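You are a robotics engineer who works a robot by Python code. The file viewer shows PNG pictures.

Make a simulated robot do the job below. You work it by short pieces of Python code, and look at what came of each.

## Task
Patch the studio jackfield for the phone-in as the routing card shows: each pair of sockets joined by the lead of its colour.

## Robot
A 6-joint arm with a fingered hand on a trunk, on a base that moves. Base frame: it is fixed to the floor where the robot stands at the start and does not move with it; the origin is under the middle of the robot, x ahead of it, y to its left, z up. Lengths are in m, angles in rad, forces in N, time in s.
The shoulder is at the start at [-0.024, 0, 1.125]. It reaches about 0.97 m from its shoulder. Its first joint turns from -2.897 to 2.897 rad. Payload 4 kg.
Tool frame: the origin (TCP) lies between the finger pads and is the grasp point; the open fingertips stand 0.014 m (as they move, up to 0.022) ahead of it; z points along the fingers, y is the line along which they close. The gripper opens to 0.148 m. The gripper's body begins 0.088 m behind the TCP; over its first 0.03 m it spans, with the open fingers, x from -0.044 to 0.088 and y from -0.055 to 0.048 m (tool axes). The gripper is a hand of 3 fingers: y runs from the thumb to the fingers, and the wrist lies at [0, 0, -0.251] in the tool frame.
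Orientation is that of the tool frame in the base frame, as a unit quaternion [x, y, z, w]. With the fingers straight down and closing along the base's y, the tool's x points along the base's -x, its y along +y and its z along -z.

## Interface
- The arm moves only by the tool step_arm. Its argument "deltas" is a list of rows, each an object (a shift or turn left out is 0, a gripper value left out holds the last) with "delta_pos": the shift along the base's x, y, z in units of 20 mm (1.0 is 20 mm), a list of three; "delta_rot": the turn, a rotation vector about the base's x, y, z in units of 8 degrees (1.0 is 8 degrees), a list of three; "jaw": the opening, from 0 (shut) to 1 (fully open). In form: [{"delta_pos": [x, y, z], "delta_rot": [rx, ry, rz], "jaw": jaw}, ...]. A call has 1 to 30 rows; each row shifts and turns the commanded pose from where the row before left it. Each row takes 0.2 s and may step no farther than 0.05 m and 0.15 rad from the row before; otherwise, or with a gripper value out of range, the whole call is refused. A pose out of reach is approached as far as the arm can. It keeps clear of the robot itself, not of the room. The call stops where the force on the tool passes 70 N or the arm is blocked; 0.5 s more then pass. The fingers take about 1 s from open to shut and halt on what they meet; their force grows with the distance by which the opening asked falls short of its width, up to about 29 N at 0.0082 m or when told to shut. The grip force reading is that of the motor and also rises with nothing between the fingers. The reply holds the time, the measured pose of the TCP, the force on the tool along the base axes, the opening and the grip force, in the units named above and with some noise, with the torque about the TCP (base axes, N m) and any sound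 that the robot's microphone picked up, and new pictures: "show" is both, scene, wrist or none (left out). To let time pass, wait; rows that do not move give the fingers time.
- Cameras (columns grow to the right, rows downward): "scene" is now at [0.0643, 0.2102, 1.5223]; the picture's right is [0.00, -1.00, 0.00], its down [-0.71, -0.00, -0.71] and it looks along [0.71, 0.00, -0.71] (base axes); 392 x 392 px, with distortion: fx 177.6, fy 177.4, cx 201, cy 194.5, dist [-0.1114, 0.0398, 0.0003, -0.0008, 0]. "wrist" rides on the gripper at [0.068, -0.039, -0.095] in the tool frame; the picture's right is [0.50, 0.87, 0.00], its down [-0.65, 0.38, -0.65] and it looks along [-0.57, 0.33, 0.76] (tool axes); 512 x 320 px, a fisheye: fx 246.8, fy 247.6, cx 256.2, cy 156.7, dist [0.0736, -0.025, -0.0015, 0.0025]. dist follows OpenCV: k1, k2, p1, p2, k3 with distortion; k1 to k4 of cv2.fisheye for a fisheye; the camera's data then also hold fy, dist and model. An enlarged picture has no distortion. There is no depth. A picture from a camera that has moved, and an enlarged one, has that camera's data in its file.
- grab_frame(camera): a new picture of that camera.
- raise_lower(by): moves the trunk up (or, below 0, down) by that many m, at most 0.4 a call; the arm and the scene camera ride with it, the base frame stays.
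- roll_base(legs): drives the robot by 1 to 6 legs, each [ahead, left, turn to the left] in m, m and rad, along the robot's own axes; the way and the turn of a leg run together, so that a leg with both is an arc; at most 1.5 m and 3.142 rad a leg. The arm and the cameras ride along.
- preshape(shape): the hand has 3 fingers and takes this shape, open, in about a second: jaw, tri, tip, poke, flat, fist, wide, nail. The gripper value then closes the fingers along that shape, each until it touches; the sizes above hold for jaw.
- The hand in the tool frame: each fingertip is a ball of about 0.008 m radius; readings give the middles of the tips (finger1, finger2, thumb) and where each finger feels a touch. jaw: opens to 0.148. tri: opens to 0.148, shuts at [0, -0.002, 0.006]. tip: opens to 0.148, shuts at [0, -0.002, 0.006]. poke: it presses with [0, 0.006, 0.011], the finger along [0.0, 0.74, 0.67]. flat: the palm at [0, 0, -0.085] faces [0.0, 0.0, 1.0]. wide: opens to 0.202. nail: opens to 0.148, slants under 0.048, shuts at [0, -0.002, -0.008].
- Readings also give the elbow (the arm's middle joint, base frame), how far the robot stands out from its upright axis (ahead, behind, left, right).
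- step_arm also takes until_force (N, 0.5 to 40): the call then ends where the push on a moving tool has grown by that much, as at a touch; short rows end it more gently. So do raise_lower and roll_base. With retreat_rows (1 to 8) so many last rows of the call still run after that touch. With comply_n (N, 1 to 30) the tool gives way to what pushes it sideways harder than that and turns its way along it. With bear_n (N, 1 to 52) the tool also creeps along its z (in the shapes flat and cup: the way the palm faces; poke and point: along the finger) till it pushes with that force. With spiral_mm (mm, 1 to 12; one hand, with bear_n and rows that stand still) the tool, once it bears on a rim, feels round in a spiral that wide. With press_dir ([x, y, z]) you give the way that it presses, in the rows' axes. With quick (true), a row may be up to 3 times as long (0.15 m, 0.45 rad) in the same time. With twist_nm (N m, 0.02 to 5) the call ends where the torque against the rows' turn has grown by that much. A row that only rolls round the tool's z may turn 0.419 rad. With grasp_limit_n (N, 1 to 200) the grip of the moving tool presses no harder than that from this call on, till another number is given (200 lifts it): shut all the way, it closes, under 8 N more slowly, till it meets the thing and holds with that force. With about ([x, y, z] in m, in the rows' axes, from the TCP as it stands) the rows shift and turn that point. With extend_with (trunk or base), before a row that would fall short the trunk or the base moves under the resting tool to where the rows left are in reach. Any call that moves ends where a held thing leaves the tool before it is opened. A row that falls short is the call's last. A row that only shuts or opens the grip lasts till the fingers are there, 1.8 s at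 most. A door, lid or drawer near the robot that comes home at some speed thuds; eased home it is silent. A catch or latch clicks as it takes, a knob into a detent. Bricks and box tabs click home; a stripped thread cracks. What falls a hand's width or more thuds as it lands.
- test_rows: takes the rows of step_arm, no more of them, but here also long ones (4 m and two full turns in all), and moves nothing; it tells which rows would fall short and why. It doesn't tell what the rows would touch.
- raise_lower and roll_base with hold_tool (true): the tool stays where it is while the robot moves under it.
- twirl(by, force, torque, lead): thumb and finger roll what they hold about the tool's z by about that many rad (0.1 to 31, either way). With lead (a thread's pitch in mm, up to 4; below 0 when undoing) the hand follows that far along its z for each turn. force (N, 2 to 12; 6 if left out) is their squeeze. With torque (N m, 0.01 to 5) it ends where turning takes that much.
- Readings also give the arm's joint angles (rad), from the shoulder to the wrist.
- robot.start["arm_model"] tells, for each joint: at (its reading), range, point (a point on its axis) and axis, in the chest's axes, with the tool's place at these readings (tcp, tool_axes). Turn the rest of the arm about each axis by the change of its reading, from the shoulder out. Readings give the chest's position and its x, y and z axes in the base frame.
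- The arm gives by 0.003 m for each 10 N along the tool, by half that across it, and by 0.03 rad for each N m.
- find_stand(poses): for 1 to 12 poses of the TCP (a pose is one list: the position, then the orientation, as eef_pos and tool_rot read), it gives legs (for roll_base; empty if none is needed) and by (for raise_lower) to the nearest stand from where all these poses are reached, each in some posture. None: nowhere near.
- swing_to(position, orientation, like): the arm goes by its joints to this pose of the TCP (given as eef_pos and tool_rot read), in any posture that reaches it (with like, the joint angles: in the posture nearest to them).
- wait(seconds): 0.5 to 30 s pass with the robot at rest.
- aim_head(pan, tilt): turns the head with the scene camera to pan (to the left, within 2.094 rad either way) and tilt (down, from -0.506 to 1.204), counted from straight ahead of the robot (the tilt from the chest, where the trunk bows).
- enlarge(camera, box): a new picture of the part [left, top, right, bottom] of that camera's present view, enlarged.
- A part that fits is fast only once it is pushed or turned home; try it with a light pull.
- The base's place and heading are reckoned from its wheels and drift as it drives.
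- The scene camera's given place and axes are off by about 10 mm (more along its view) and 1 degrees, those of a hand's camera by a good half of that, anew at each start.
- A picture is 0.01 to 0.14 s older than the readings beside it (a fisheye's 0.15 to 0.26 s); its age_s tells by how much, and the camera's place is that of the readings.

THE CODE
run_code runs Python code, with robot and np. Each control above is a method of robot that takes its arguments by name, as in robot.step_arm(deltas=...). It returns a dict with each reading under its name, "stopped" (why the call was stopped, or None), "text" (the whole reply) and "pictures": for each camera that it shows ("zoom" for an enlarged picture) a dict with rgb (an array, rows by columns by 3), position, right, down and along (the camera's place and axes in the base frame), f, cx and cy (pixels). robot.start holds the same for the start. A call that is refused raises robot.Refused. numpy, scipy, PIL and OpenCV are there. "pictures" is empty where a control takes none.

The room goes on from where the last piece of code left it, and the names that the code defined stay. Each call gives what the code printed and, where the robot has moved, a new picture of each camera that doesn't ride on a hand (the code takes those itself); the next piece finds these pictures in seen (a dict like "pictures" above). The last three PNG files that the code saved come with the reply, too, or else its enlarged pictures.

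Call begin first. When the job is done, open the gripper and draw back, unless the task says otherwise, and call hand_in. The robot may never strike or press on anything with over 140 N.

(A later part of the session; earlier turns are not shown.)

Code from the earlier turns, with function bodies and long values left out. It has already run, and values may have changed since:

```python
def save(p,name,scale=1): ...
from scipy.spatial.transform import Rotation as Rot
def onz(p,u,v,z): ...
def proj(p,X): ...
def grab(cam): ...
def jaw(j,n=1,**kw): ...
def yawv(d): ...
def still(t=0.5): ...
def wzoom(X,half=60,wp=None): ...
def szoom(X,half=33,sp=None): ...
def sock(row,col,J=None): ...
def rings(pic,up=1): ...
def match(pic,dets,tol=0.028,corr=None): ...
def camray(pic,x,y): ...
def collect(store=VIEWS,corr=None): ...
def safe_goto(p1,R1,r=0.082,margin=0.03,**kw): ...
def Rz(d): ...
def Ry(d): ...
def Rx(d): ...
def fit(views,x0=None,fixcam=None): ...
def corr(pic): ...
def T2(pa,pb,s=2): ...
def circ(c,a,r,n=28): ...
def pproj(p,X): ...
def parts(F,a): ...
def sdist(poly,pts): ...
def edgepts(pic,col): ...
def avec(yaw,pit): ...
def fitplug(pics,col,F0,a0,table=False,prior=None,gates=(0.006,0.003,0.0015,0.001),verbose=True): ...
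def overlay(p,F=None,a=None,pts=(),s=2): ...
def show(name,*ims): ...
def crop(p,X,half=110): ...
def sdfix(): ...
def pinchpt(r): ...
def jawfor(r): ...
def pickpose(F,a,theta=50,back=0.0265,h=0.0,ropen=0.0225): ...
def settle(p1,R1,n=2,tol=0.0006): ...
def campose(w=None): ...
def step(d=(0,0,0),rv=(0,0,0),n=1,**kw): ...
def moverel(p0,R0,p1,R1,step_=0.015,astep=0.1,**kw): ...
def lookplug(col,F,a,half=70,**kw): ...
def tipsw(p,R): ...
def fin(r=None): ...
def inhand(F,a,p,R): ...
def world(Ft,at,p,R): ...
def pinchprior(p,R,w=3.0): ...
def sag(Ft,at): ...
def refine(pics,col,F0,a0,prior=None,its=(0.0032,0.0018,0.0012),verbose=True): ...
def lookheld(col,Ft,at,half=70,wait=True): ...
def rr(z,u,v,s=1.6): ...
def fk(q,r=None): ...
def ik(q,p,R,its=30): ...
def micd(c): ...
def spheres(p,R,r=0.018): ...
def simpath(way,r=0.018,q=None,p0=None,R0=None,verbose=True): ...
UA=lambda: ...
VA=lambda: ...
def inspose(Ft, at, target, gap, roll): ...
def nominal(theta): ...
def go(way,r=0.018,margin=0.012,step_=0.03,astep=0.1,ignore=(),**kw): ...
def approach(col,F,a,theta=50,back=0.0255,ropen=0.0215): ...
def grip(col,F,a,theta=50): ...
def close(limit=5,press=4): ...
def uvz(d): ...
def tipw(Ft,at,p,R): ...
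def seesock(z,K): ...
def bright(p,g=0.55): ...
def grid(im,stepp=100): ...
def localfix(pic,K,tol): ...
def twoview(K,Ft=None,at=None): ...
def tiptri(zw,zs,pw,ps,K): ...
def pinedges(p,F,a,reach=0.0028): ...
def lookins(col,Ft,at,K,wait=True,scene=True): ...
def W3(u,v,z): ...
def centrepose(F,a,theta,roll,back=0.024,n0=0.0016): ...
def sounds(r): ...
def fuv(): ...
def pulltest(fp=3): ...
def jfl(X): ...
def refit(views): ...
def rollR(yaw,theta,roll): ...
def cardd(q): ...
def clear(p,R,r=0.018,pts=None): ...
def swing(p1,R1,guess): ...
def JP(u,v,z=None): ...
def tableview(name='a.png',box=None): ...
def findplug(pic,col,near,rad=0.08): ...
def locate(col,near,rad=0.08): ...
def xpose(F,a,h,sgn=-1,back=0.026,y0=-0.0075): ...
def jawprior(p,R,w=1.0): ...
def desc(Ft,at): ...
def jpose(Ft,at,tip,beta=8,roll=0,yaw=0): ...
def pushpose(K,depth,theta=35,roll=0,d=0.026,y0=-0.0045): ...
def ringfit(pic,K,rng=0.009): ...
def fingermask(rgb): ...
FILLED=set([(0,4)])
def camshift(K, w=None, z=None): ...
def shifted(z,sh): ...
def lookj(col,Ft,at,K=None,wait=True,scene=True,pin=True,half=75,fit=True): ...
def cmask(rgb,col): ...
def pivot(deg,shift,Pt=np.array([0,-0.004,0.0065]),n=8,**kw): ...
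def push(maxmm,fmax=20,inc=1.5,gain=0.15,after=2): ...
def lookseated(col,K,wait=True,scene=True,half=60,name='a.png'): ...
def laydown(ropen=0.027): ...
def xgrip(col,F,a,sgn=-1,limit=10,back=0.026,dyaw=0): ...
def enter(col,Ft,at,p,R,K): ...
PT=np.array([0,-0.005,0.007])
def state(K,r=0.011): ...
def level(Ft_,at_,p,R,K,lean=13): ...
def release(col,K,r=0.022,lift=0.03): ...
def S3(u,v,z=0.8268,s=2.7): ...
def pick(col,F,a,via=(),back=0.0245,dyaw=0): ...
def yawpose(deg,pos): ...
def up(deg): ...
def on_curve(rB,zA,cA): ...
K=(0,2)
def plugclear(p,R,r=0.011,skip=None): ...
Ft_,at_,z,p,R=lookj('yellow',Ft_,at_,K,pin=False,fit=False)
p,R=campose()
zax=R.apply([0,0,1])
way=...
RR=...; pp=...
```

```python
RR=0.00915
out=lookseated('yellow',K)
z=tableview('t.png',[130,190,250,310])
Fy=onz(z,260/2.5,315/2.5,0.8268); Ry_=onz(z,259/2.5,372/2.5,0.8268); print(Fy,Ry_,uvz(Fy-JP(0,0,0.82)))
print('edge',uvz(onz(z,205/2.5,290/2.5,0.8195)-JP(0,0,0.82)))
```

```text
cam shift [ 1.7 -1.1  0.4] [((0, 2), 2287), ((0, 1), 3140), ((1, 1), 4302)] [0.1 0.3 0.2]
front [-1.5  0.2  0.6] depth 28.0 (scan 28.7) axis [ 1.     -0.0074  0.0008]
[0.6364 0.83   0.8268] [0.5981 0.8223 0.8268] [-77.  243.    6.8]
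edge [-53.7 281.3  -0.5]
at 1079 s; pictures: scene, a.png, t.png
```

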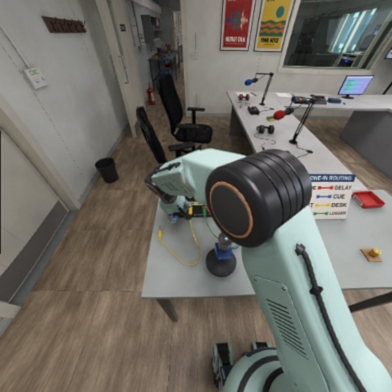

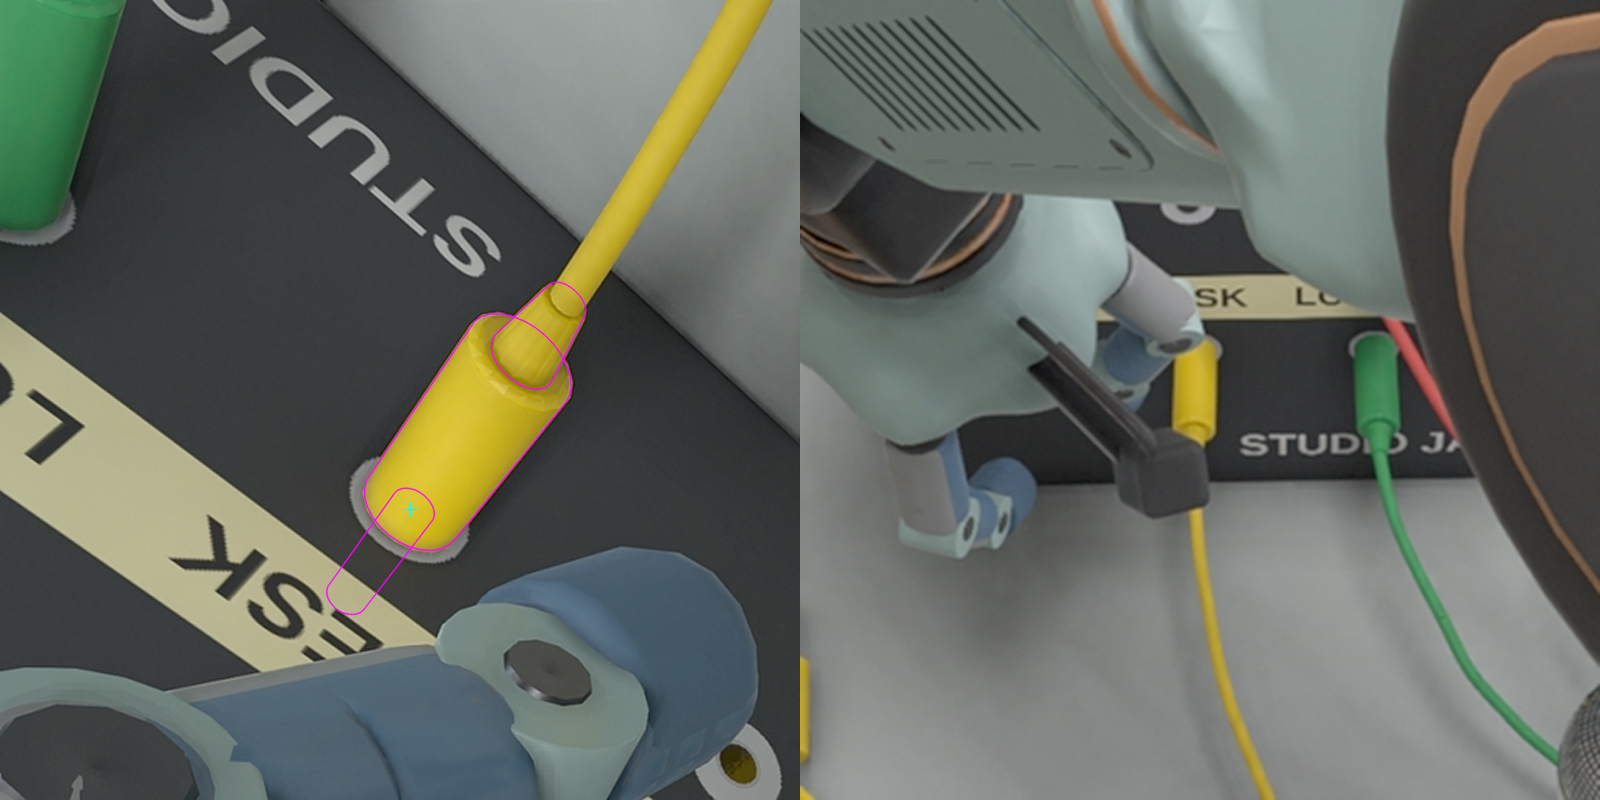

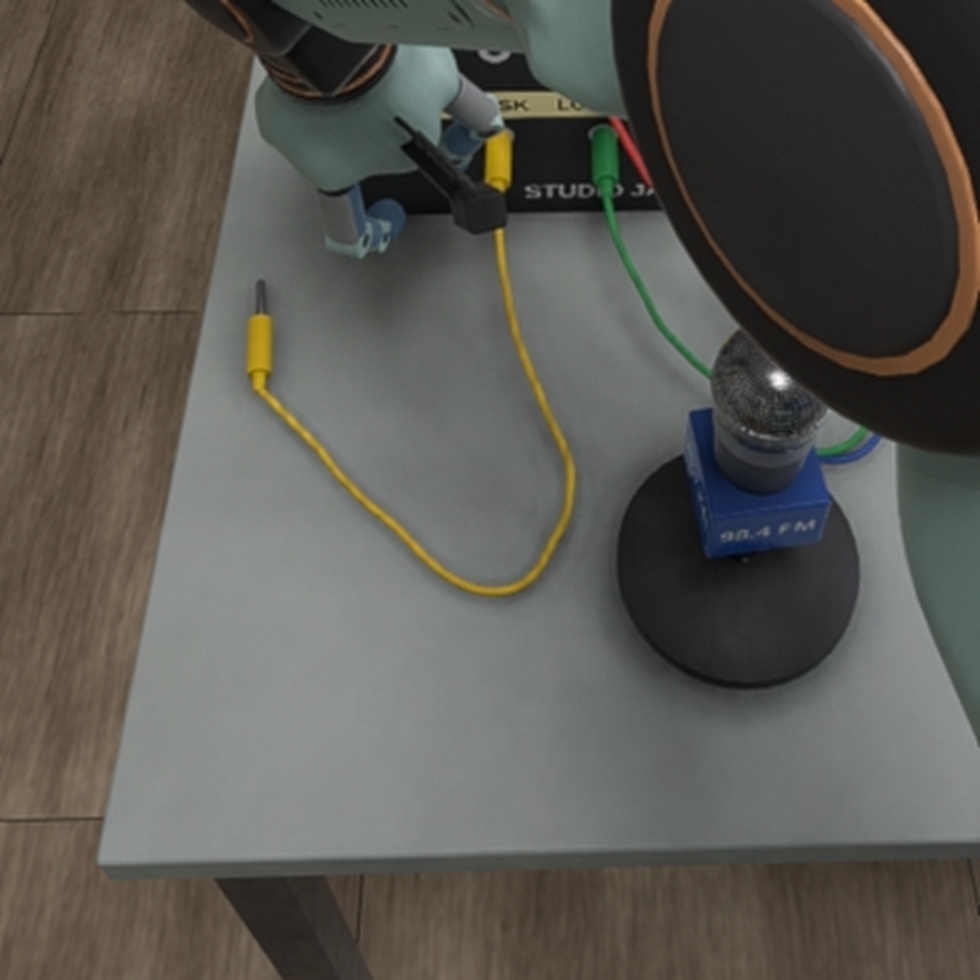

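```python
p,R=campose()
res=pick('yellow',Fy,yawv(11.5),via=[(p+W3(-15,45,10),R)],back=0.0245)
print(res)
```

```text
q [-0.7   0.64  1.43 -0.46  0.85 -0.82] minj6 0.81 jump 0.04 err 0.000 lim 1.10 {'box': (0.049, 'kn')}
 q [-0.67  0.92  1.04 -0.09  1.08 -1.02] minj6 0.88 jump 0.09 err 0.000 lim 0.92 {'table': (0.074, 'tip'), 'box': (0.061, 'body')}
q [-0.668, 0.916, 0.0, 1.033, -0.093, 1.094, -1.023]
[(array([0.6288, 0.8294, 0.8268]), np.float64(10.8))]
fit F [0.6278 0.8291 0.8268] yaw 10.5 pitch -0.0 n [272] rms 0.13 mm
 q [-0.67  0.96  1.09 -0.1   0.99 -0.99] minj6 0.99 jump 0.05 err 0.000 lim 0.97 {'table': (0.029, 'tip'), 'box': (0.066, 'body')}
q [-0.668, 0.967, 0.0, 1.084, -0.105, 0.988, -0.984]
fit F [0.6298 0.8284 0.8268] yaw 10.7 pitch -0.0 n [209] rms 0.13 mm
move [-0.6 -0.1 -8.2]
fit F [0.6266 0.8283 0.8268] yaw 10.9 pitch -0.0 n [236] rms 0.17 mm
move [ -0.9  -0.4 -13.9]
w 0.0414 gf 0.0 F [0.2, -0.9, 1.3] radii [27.5262 28.4909 27.1046] touch [[0.0224, 0.0142, 0.0152], None, None] stop stopped in row 10: the force on the tool changed by as much as was asked; the commanded pose now lies on the row's line, as far along as the tool got
tip height -0.0009961699377087907
w 0.0172 gf 2.7 F [-0.4, -0.04, 2.2] radii [16.483  16.28   16.0078] touch [[0.0119, 0.0041, 0.006], [-0.0115, 0.0039, 0.0061], [0.0, -0.0115, 0.0072]] stop None
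w 0.0161 gf 6.7 F [-0.28, -0.14, 1.58] radii [15.6416 13.7058 16.0078] touch [[0.0115, 0.0041, 0.0061], [-0.0119, 0.002, 0.0061], [0.0, -0.012, 0.008]] stop None
w 0.0161 gf 7.1 F [0.4, 0.3, -1.0] radii [16.2012 15.0586 16.0078] touch [[0.0119, 0.0039, 0.0061], [-0.012, 0.0023, 0.0055], [-0.0002, -0.0112, 0.0061]] stop None
in hand F [-26.4  -8.    8.9] theta 2.8 yawdev -7.8 d 26.2
refined F [0.6291 0.8271 0.8559] yaw 2.7 pitch -1.0 [(139, 0.2), (67, 0.02)]
in hand F [-26.5  -8.1   8.5] theta 1.2 yawdev -8.3 d 26.3
w 0.0161 gf 7.3 F [-0.05, -0.15, -0.23] radii [16.2012 15.0586 16.0078] touch [[0.012, 0.0027, 0.0055], [-0.0127, 0.0013, 0.0058], [-0.0011, -0.011, 0.0059]] stop None
(array([-0.0265, -0.0081,  0.0085]), array([-0.9894, -0.1439,  0.0202]))
at 1094 s; pictures: scene, a.png
```

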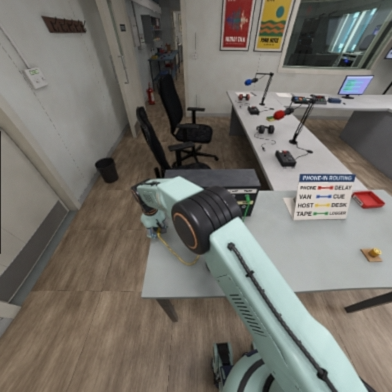

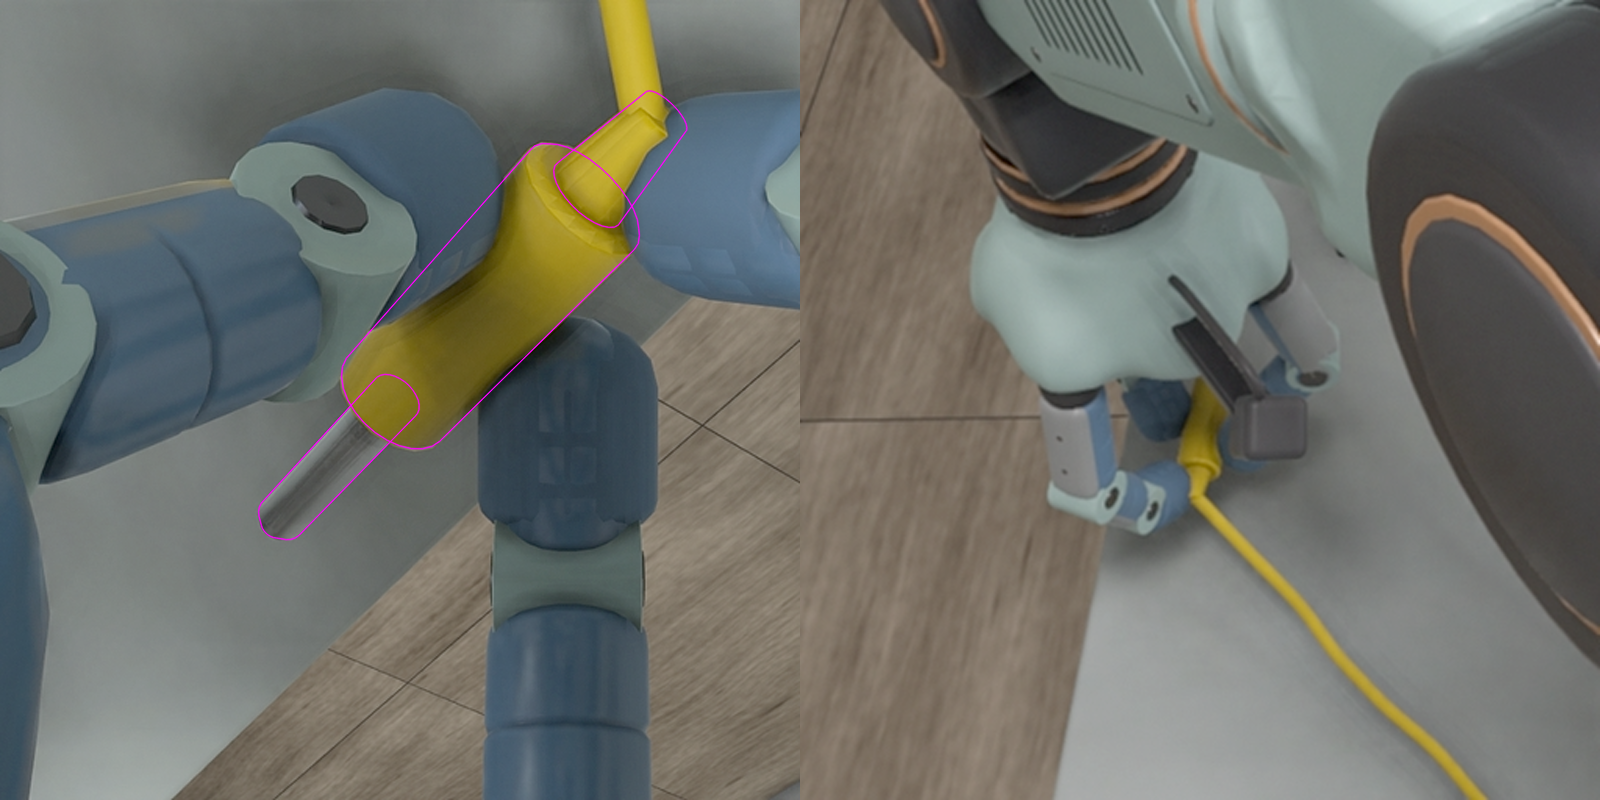

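```python
Ft,at=res; K=(1,1)
w3=jpose(Ft,at,sock(*K)+W3(-45,40,-30),beta=6)
pj,Rj=jpose(Ft,at,sock(*K)+W3(-16,0,0),beta=8)
ok=go([w3,(pj,Rj)],0.012,step_=0.015,astep=0.05,until_force=3); print(ok); fin()
Ft,at,z,p,R=lookj('yellow',Ft,at,K)
```

```text
q [-0.65  0.72  1.32 -0.2   0.9  -0.98] minj6 0.90 jump 0.06 err 0.000 lim 1.05 {'table': (0.05, 'tip'), 'box': (0.061, 'kn')}
 q [-0.58  0.67  1.33 -0.2   0.91 -1.05] minj6 0.90 jump 0.04 err 0.000 lim 1.10 {'box': (0.028, 'kn')}
q [-0.574, 0.663, 0.0, 1.337, -0.194, 0.897, -1.054]
True
w 0.0161 gf 7.2 F [0.0, -0.7, -0.9] radii [15.0602 15.0586 16.0078] touch [[0.012, 0.0025, 0.0067], [-0.0121, 0.0016, 0.0055], [-0.0006, -0.0116, 0.0058]] stop None
cam shift [ 0.3 -0.9  0.1] [((1, 1), 4079)] [0.]
refined F [0.6733 0.7486 0.9681] yaw 3.7 pitch 8.1 [(237, 0.15), (75, 0.02)]
in hand F [-26.6  -8.1   8.6] theta 1.2 yawdev -8.2 d 26.4
TIP-sock uvz [-15.8  -0.5  -0.8] front [-45.1  -0.6  -4.9] axis [0.9901 0.0031 0.1406]
at 1101 s; pictures: scene, a.png
```

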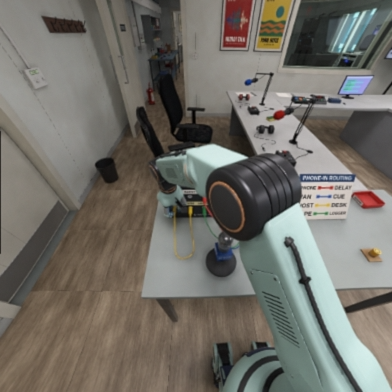

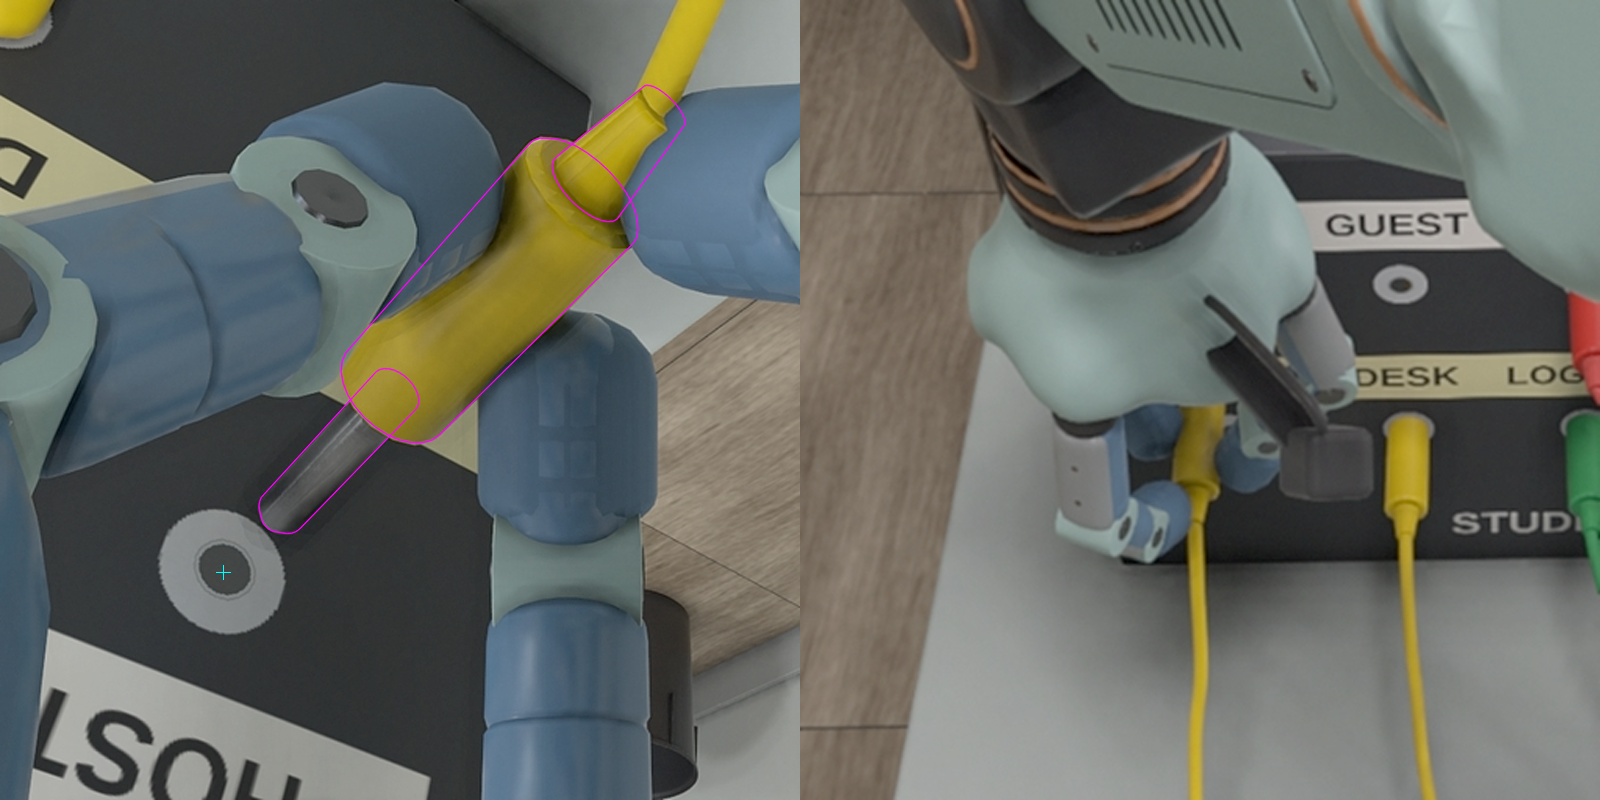

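```python
pj,Rj=jpose(Ft,at,sock(*K)+W3(-10,0,0),beta=9.5,yaw=1)
moverel(p,R,pj,Rj,0.003,0.03,until_force=3)
Ft,at,z,p,R=lookj('yellow',Ft,at,K,scene=False)
Ft_,at_,p,R=enter('yellow',Ft,at,p,R,K)
state(K)
```

```text
cam shift [ 0.7 -1.6  0.3] [((1, 1), 3319)] [0.]
refined F [0.6818 0.7486 0.9695] yaw 4.2 pitch 9.2 [(128, 0.19), (68, 0.07)]
in hand F [-26.7  -8.2   8.5] theta 1.3 yawdev -8.2 d 26.5
TIP-sock uvz [-7.5 -0.8  1.2] front [-36.7  -1.2  -3.5] axis [0.9871 0.0122 0.1599]
cam shift [ 1.1 -0.9  0.5] [((1, 1), 3325), ((1, 2), 2968)] [0.1 0.3]
in hand F [-26.7  -8.2   8.5] theta 1.3 yawdev -8.2 d 26.5
TIP-sock uvz [-2.8  0.9 -1.6] front [-31.9   0.5  -6.3] axis [0.9867 0.0147 0.1621]
w 0.0161 gf 6.6 F [-0.9, 0.0, -0.1] radii [15.0602 14.5413 16.0078] touch [[0.0122, 0.0034, 0.0059], [-0.0118, 0.0017, 0.0062], [-0.001, -0.0107, 0.0058]] stop None
cam shift [ 1.  -2.   0.7] [((1, 1), 3087), ((1, 2), 3046)] [0.  0.1]
in hand F [-26.9  -8.3   8.5] theta 1.6 yawdev -8.1 d 26.7
TIP-sock uvz [4.  0.6 1.1] front [-25.2   0.2  -3.5] axis [0.9876 0.0143 0.1562]
[-0.3 -0.4  0.2]
pinch [-53.1   1.3  -7.7] lean 10.6 {'box': (0.011, 'kn'), 'mic': (0.133, 'cam')} j6 0.915 F [-0.3 -0.4  0.2]
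at 1108 s; pictures: scene, a.png
```

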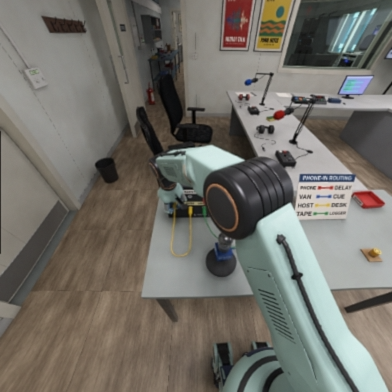

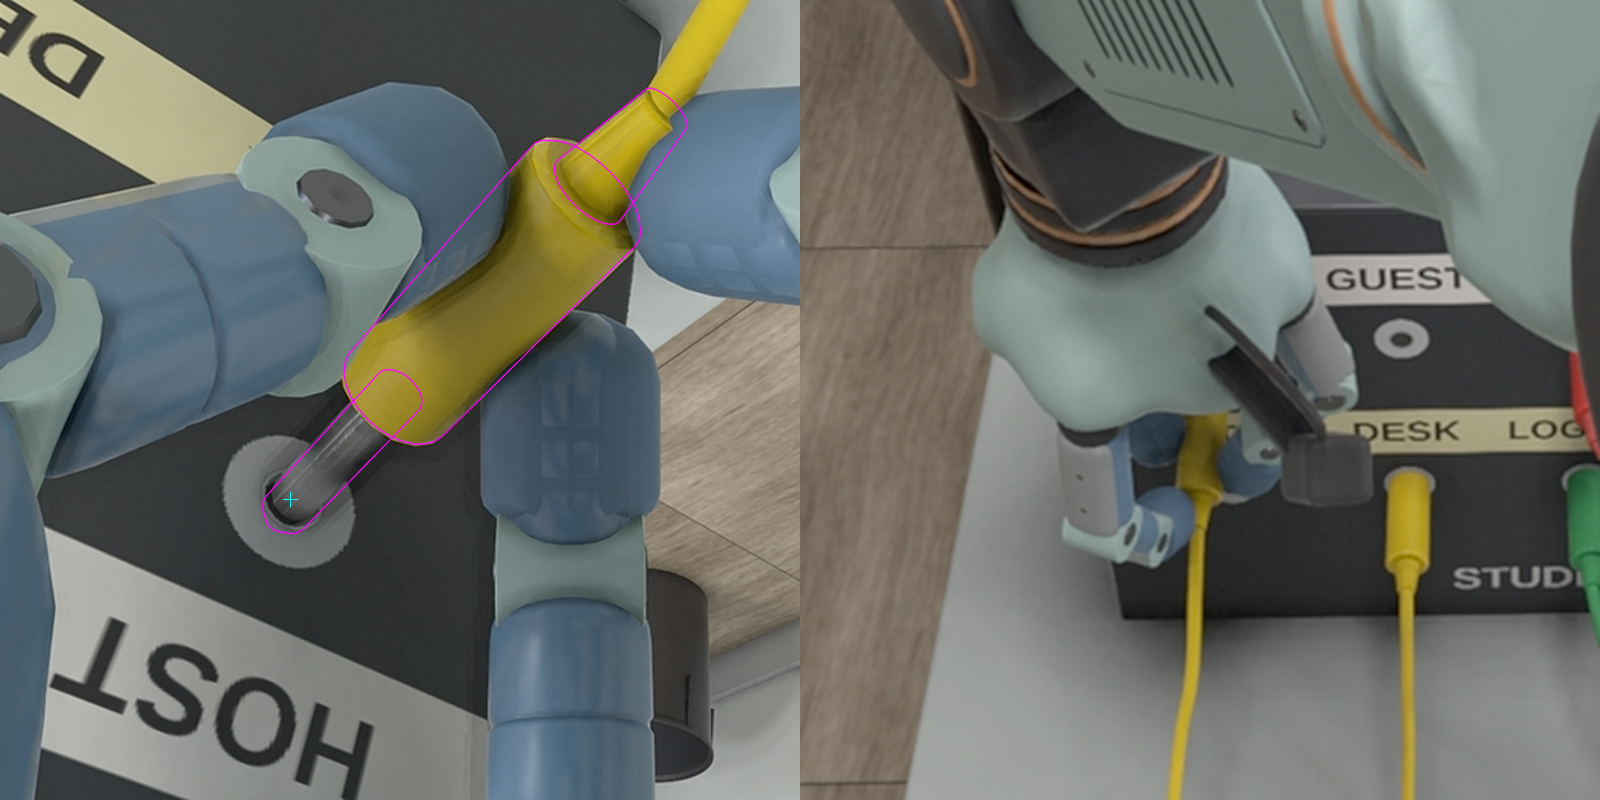

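```python
step(W3(2,0,0.5),n=3,until_force=2.5)
level(Ft_,at_,p,R,K)
jaw(0.0,3,grasp_limit_n=14)
push(6,fmax=12); state(K)
Ft_,at_,z,p,R=lookj('yellow',Ft_,at_,K,pin=False,fit=False)
```

```text
pinch off [-52.8  -0.2  -7.9]
w 0.0159 gf 9.9 F [-3.46, -0.42, -0.78] radii [14.5578 10.6832 16.0078] touch [[0.0076, 0.0061, 0.005], [-0.0049, 0.0028, 0.0106], [-0.0016, -0.0113, 0.0069]] stop None
pinch [-47.2   1.1  -0.2] lean 23.5 {'box': (0.016, 'kn'), 'mic': (0.122, 'cam')} j6 0.649 F [-3.5 -0.2 -0.8]
1.5 [-5.   0.6 -0.6] gf 13.4 w 0.0155 [] 
3.0 [-3.5  0.8 -0.9] gf 14.3 w 0.0155 [] 
4.5 [-3.8  0.7 -0.1] gf 14.5 w 0.0152 [] 
6.0 [-3.7  1.5 -0.5] gf 13.9 w 0.0152 [] 
pinch [-42.    0.8   2.3] lean 23.5 {'box': (0.011, 'kn'), 'mic': (0.125, 'cam')} j6 0.653 F [-3.7  1.5 -0.5]
cam shift [ 0.3 -0.9 -0.4] [((1, 2), 4292), ((0, 1), 4037)] [0.1 0.1]
in hand F [-26.9  -8.3   8.5] theta 1.6 yawdev -8.1 d 26.7
TIP-sock uvz [11.1  1.7 22.3] front [-16.2   1.   11.3] axis [0.9276 0.0214 0.3729]
at 1119 s; pictures: scene, a.png
```

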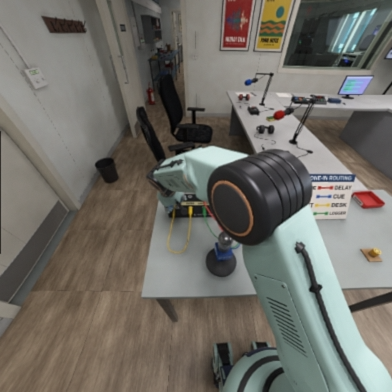

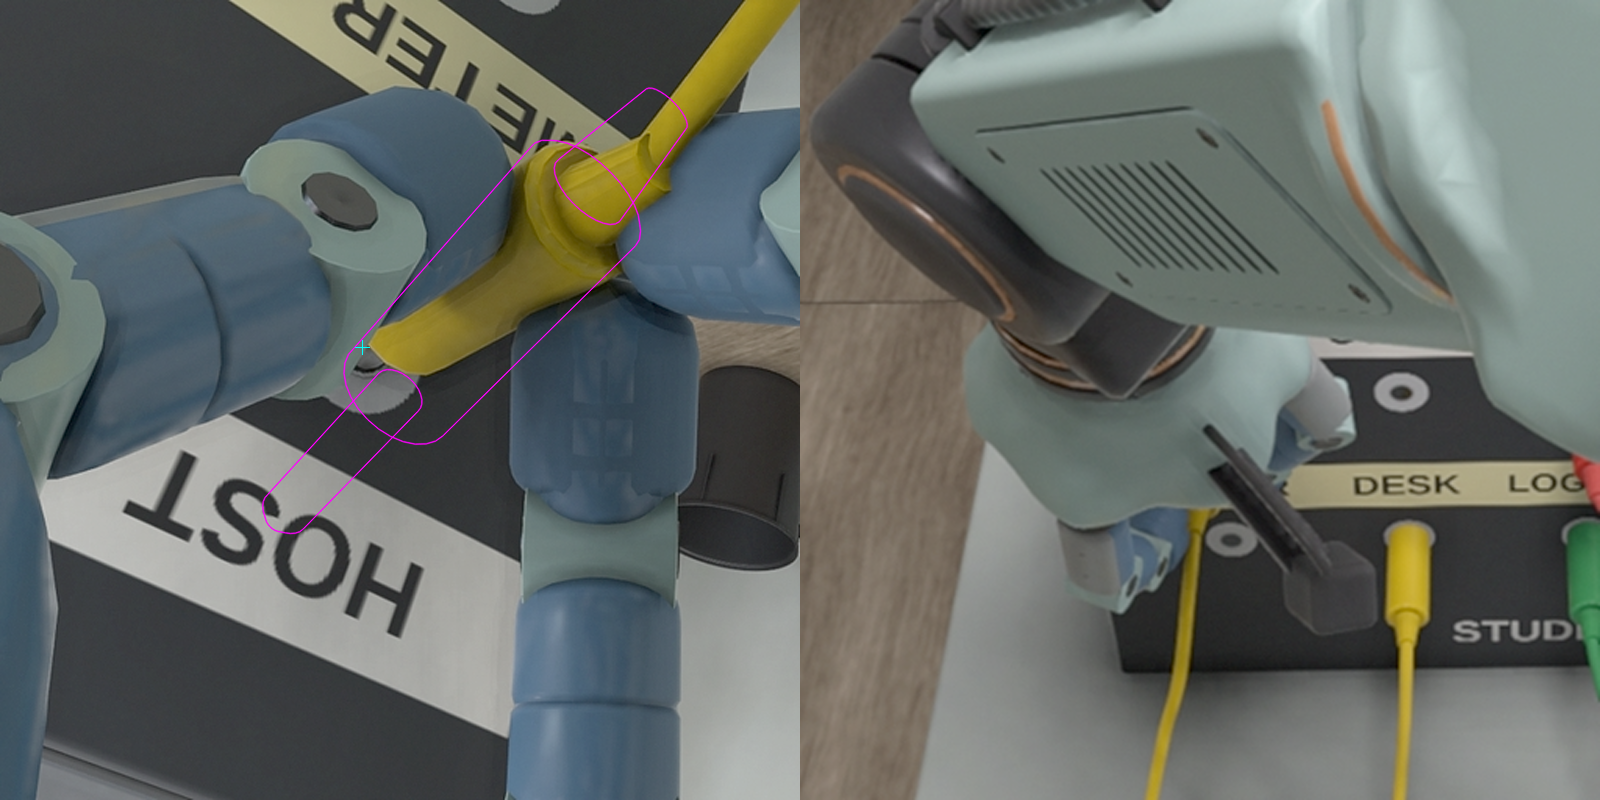

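```python
pivot(10,W3(0,0.5,-1),PT,until_force=6); still(); fin(); state(K)
jaw(0.0,3,grasp_limit_n=18)
sn=push(21,fmax=17); state(K); fin()
Ft_,at_,z,p,R=lookj('yellow',Ft_,at_,K,pin=False,fit=False)
```

```text
w 0.0159 gf 14.4 F [-4.98, -0.92, -0.33] radii [12.8226  9.3434 16.5048] touch [[0.0063, 0.0032, 0.0057], [-0.0062, 0.0018, 0.0106], [-0.0009, -0.012, 0.0066]] stop None
pinch [-43.2   2.7   1.3] lean 33.2 {'box': (0.022, 'kn'), 'mic': (0.116, 'cam')} j6 0.508 F [-5.  -0.6 -0.3]
1.5 [-6.9  0.4  0.9] gf 18.0 w 0.0157 [] 
3.0 [-11.4   0.6   0.5] gf 17.8 w 0.016 [] 
4.5 [-14.6  -0.6   0.1] gf 17.8 w 0.0163 [] 
6.0 [-15.1  -0.7   0.1] gf 17.8 w 0.0159 [] 
7.5 [-16.7  -1.5   0.6] gf 18.4 w 0.0159 [] 
9.0 [-13.4  -1.5   1.2] gf 17.6 w 0.0159 [] 
10.5 [-13.7  -0.7   1.4] gf 18.5 w 0.0159 [] 
12.0 [-13.8  -0.7   1.1] gf 18.2 w 0.0156 [] 
13.5 [-12.5   1.5   1.2] gf 17.8 w 0.0159 [] 
15.0 [-13.   -0.2   1. ] gf 18.2 w 0.0159 [] 
16.5 [-15.1  -0.4  -0.7] gf 18.2 w 0.016 ['heard: snap'] 
18.0 [-17.4  -0.6  -0.9] gf 17.7 w 0.016 [] 
pinch [-28.5   1.9   1.9] lean 33.0 {'box': (0.007, 'kn'), 'mic': (0.123, 'cam')} j6 0.52 F [-17.4  -0.6  -0.9]
w 0.016 gf 17.7 F [-17.37, -1.62, -0.88] radii [13.381   8.4054 15.8028] touch [[0.0078, 0.0041, 0.0058], [-0.0049, 0.0024, 0.011], [0.0, -0.012, 0.0059]] stop None
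cam shift [-0.1 -1.8 -0. ] [((1, 2), 4108), ((0, 1), 4146)] [0.1 0.1]
in hand F [-26.9  -8.3   8.5] theta 1.6 yawdev -8.1 d 26.7
TIP-sock uvz [20.   2.1 30.7] front [-5.2  1.3 15.3] axis [0.8533 0.0244 0.5209]
at 1139 s; pictures: scene, a.png
```

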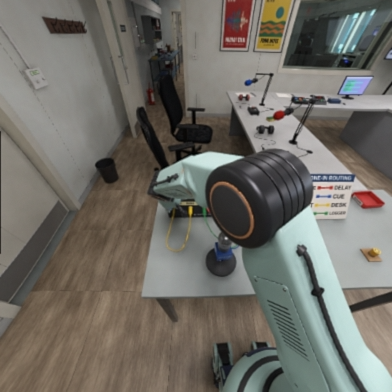

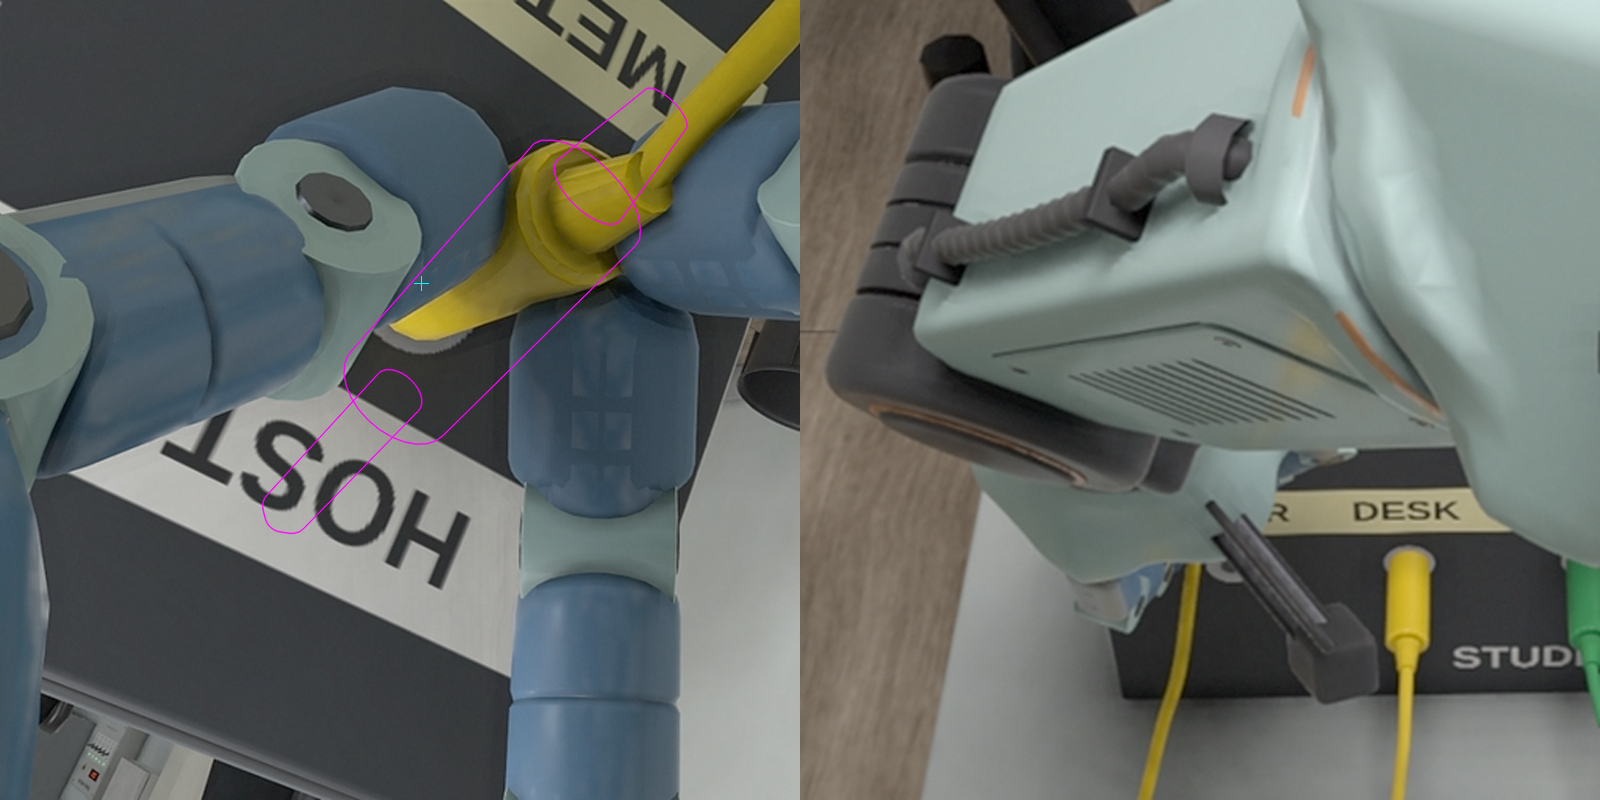

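```python
out=release('yellow',K); print(FILLED)
```

```text
pull [-15.8  -0.7  -1.1] []
pull [-11.5  -0.6   0.8] []
pull [-6.7 -0.7 -0.8] []
pull [-3.2 -0.6 -0.5] []
pull [-0.2 -0.2  2. ] []
pull [3.  1.9 1. ] []
w 0.0287 gf 0.0 F [-0.06, 0.69, 0.38] radii [22.2643 22.0719 23.1035] touch None stop None
 q [-0.65  0.53  1.6  -0.83  0.55 -0.48] minj6 0.53 jump 0.03 err 0.000 lim 0.97 {'box': (0.012, 'mid')}
 q [-0.59  0.6   1.31 -0.27  0.91 -1.03] minj6 0.60 jump 0.16 err 0.000 lim 1.02 {'box': (0.018, 'mid')}
q [-0.59, 0.593, 0.0, 1.323, -0.267, 0.901, -1.023]
cam shift [ 1.6 -0.3  0.9] [((1, 2), 4249), ((0, 1), 3987)] [0.  0.1]
front [-1.7  0.   0.3] depth 27.8 (scan 28.7) axis [ 0.9995  0.0245 -0.0187]
{(0, 4), (1, 1), (0, 3), (1, 4), (0, 2), (0, 5), (1, 6), (1, 3)}
at 1153 s; pictures: scene, a.png
```

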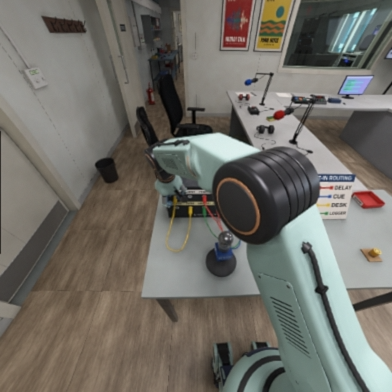

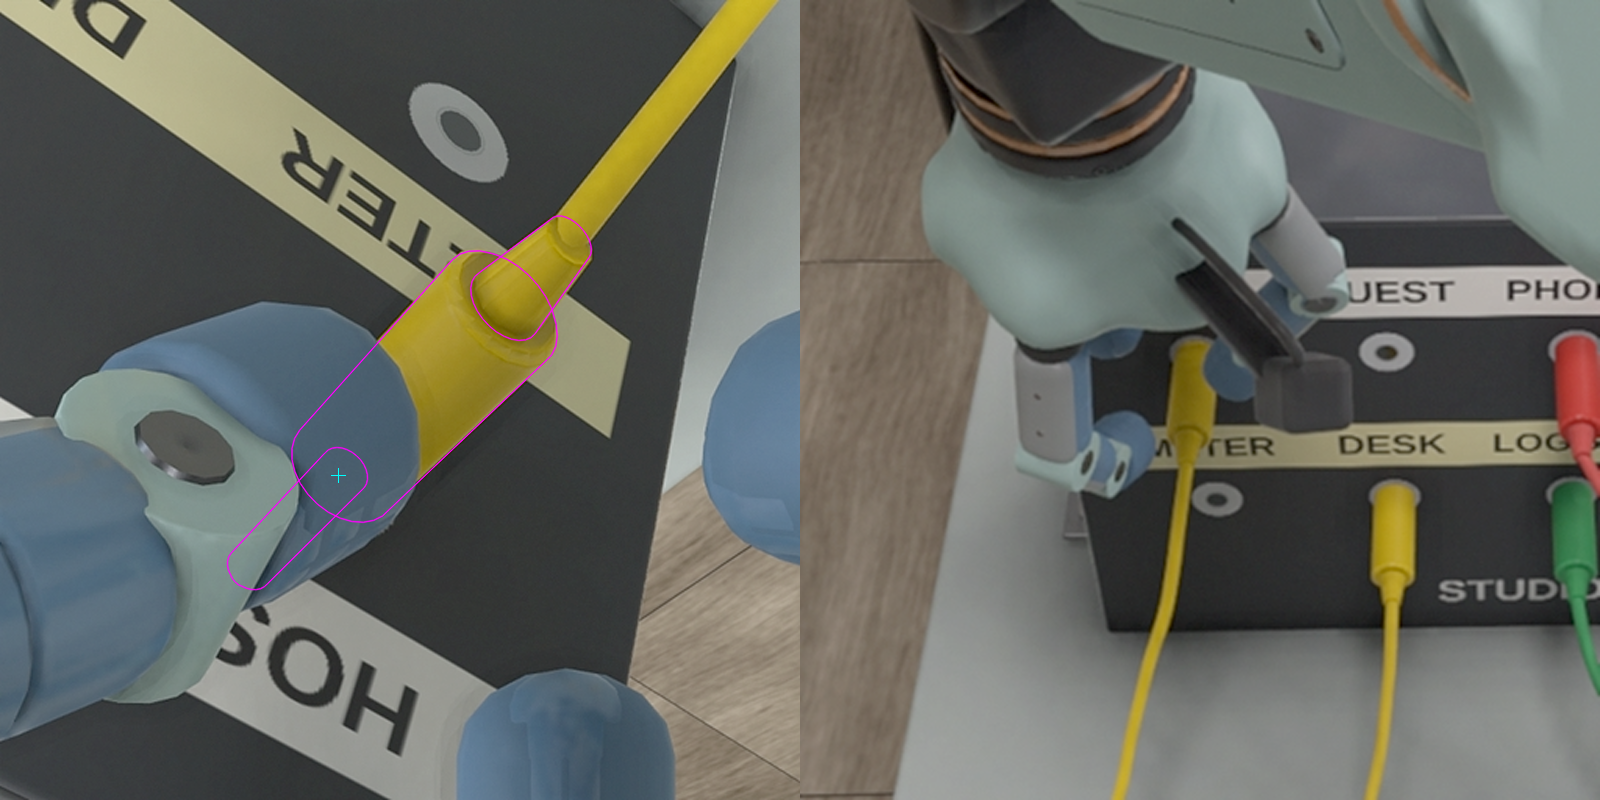

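```python
p,R=campose()
ok=go([(p+W3(-25,0,55),R),(JP(-0.085,0.17,1.10),R)],0.022,until_force=4)
jaw(jawfor(0.05),3)
Ru=up(-116.5)
ok=go([(JP(-0.06,0.17,1.10),up(-55)),(JP(-0.014,0.17,1.10),Ru),(JP(-0.014,0.17,1.07),Ru)],0.05,until_force=4)
def edgeview(keys,half=22):
    still(); w=grab('wrist'); ims=[]
    print(uvz(corr(w)['position']-JP(0,0,0.898)))
    for k in keys:
        print(k,proj(w,sock(*k))[0].round(0))
        z=wzoom(sock(*k)-UA()*0.012,half,w); ims.append(overlay(bright(z,0.7),s=0.8))
    return w,ims
w,ims=edgeview([(1,1),(0,2),(1,3),(0,3)])
show('a.png',*ims); save(w,'w.png',2)
```

```text
q [-0.62  0.49  1.36 -0.26  0.98 -1.01] minj6 0.92 jump 0.04 err 0.000 lim 1.03 {'box': (0.04, 'tip')}
 q [-0.63  0.48  1.32 -0.26  1.03 -1.01] minj6 1.01 jump 0.03 err 0.000 lim 0.98 {'box': (0.078, 'tip')}
q [-0.637, 0.478, 0.0, 1.299, -0.26, 1.047, -1.012]
 q [-0.55  0.74  0.8  -0.07  1.49 -0.01] minj6 1.07 jump 0.05 err 0.000 lim 0.52 {'box': (0.055, 'tip')}
 q [-0.52  0.97  0.36 -0.06  1.69  1.02] minj6 1.50 jump 0.17 err 0.011 lim 0.14 {'box': (0.053, 'tip')}
 q [-0.52  1.14  0.09 -0.07  1.8   1.01] minj6 1.80 jump 0.40 err 0.003 lim -0.08 {'box': (0.023, 'tip')}
NOT MOVED False {}
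[-168.4  123.8  282.4]
(1, 1) [218.  83.]
(0, 2) [192.  19.]
(1, 3) [114.  16.]
(0, 3) [149.  -8.]
at 1159 s; pictures: scene, a.png, w.png
```

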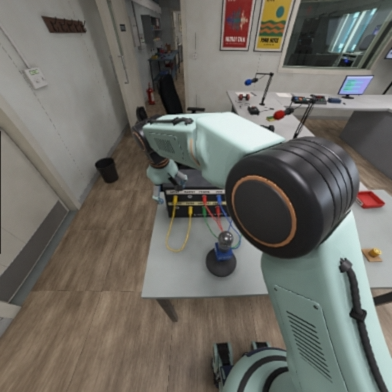

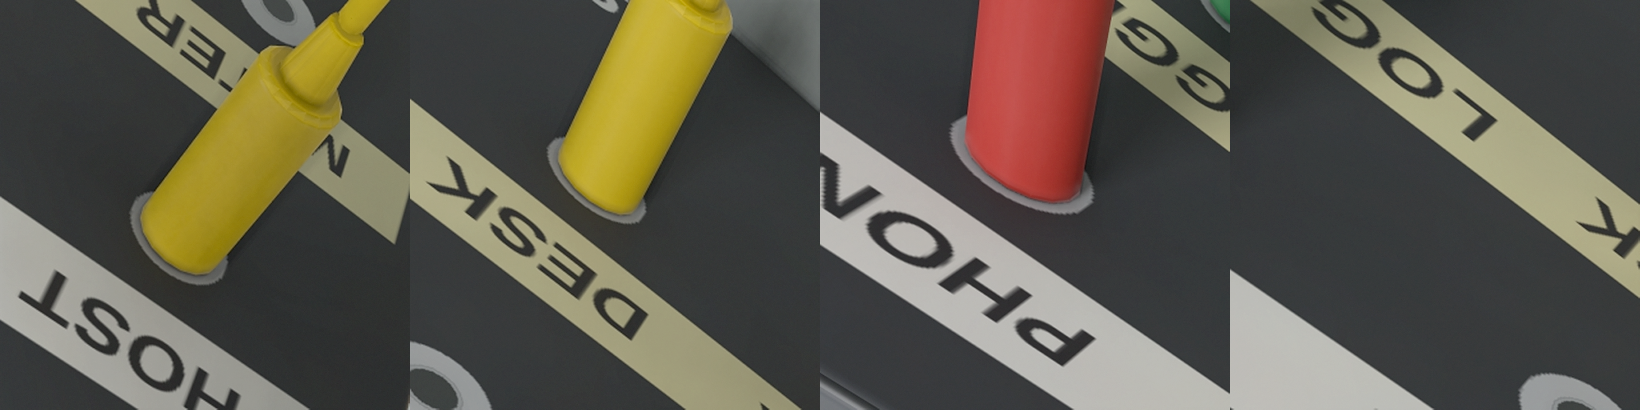

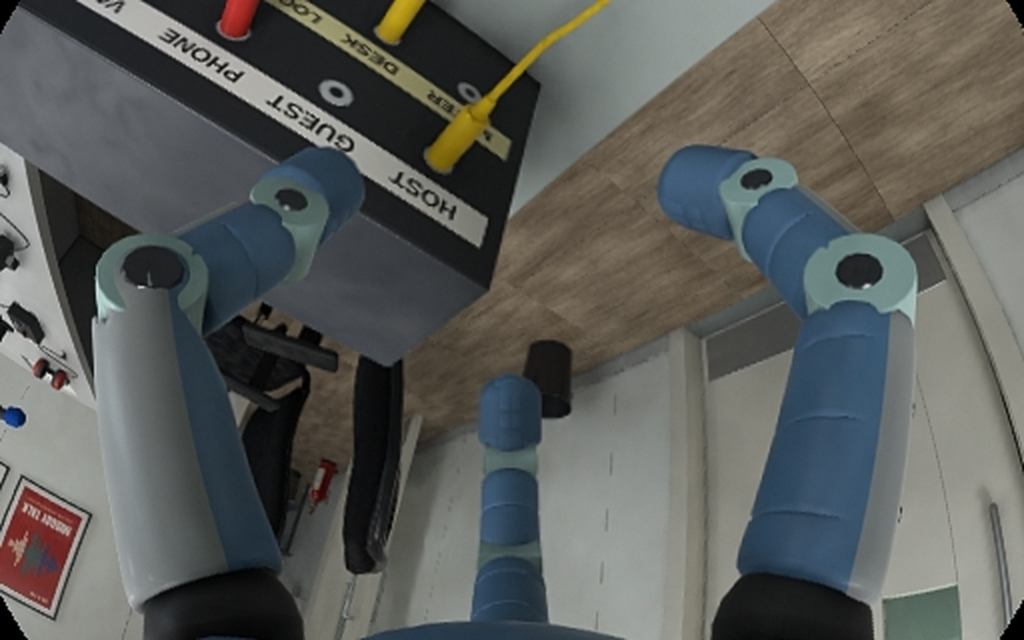

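```python
Ru=Rot.from_rotvec(-VA()*np.deg2rad(20))*up(-116.5)
def camat(u,v,z,R_): return JP(u,v,z)-R_.apply([0.068,-0.039,-0.095])
pA=camat(-0.014,0.235,1.175,Ru); print(uvz(pA-JP(0,0,0)))
ok=go([(JP(-0.04,0.17,1.11),Rot.from_rotvec(-VA()*np.deg2rad(18))*up(-55)),(pA,Ru)],0.05,until_force=4)
w,ims=edgeview([(1,1),(0,2),(1,3),(0,3)])
show('a.png',*ims); save(w,'w.png',2)
```

```text
[  18.3  156.6 1085.7]
 q [-0.6   0.56  1.15 -0.28  1.07  0.13] minj6 1.04 jump 0.06 err 0.000 lim 0.94 {'box': (0.074, 'tip')}
 q [-0.54  0.69  0.98 -0.27  1.06  1.13] minj6 1.06 jump 0.06 err 0.000 lim 0.94 {'box': (0.03, 'tip')}
q [-0.531, 0.698, 0.0, 0.967, -0.26, 1.073, 1.117]
[-14.3 230.6 277.2]
(1, 1) [191.  70.]
(0, 2) [191.  99.]
(1, 3) [208. 180.]
(0, 3) [198. 142.]
at 1165 s; pictures: scene, a.png, w.png
```

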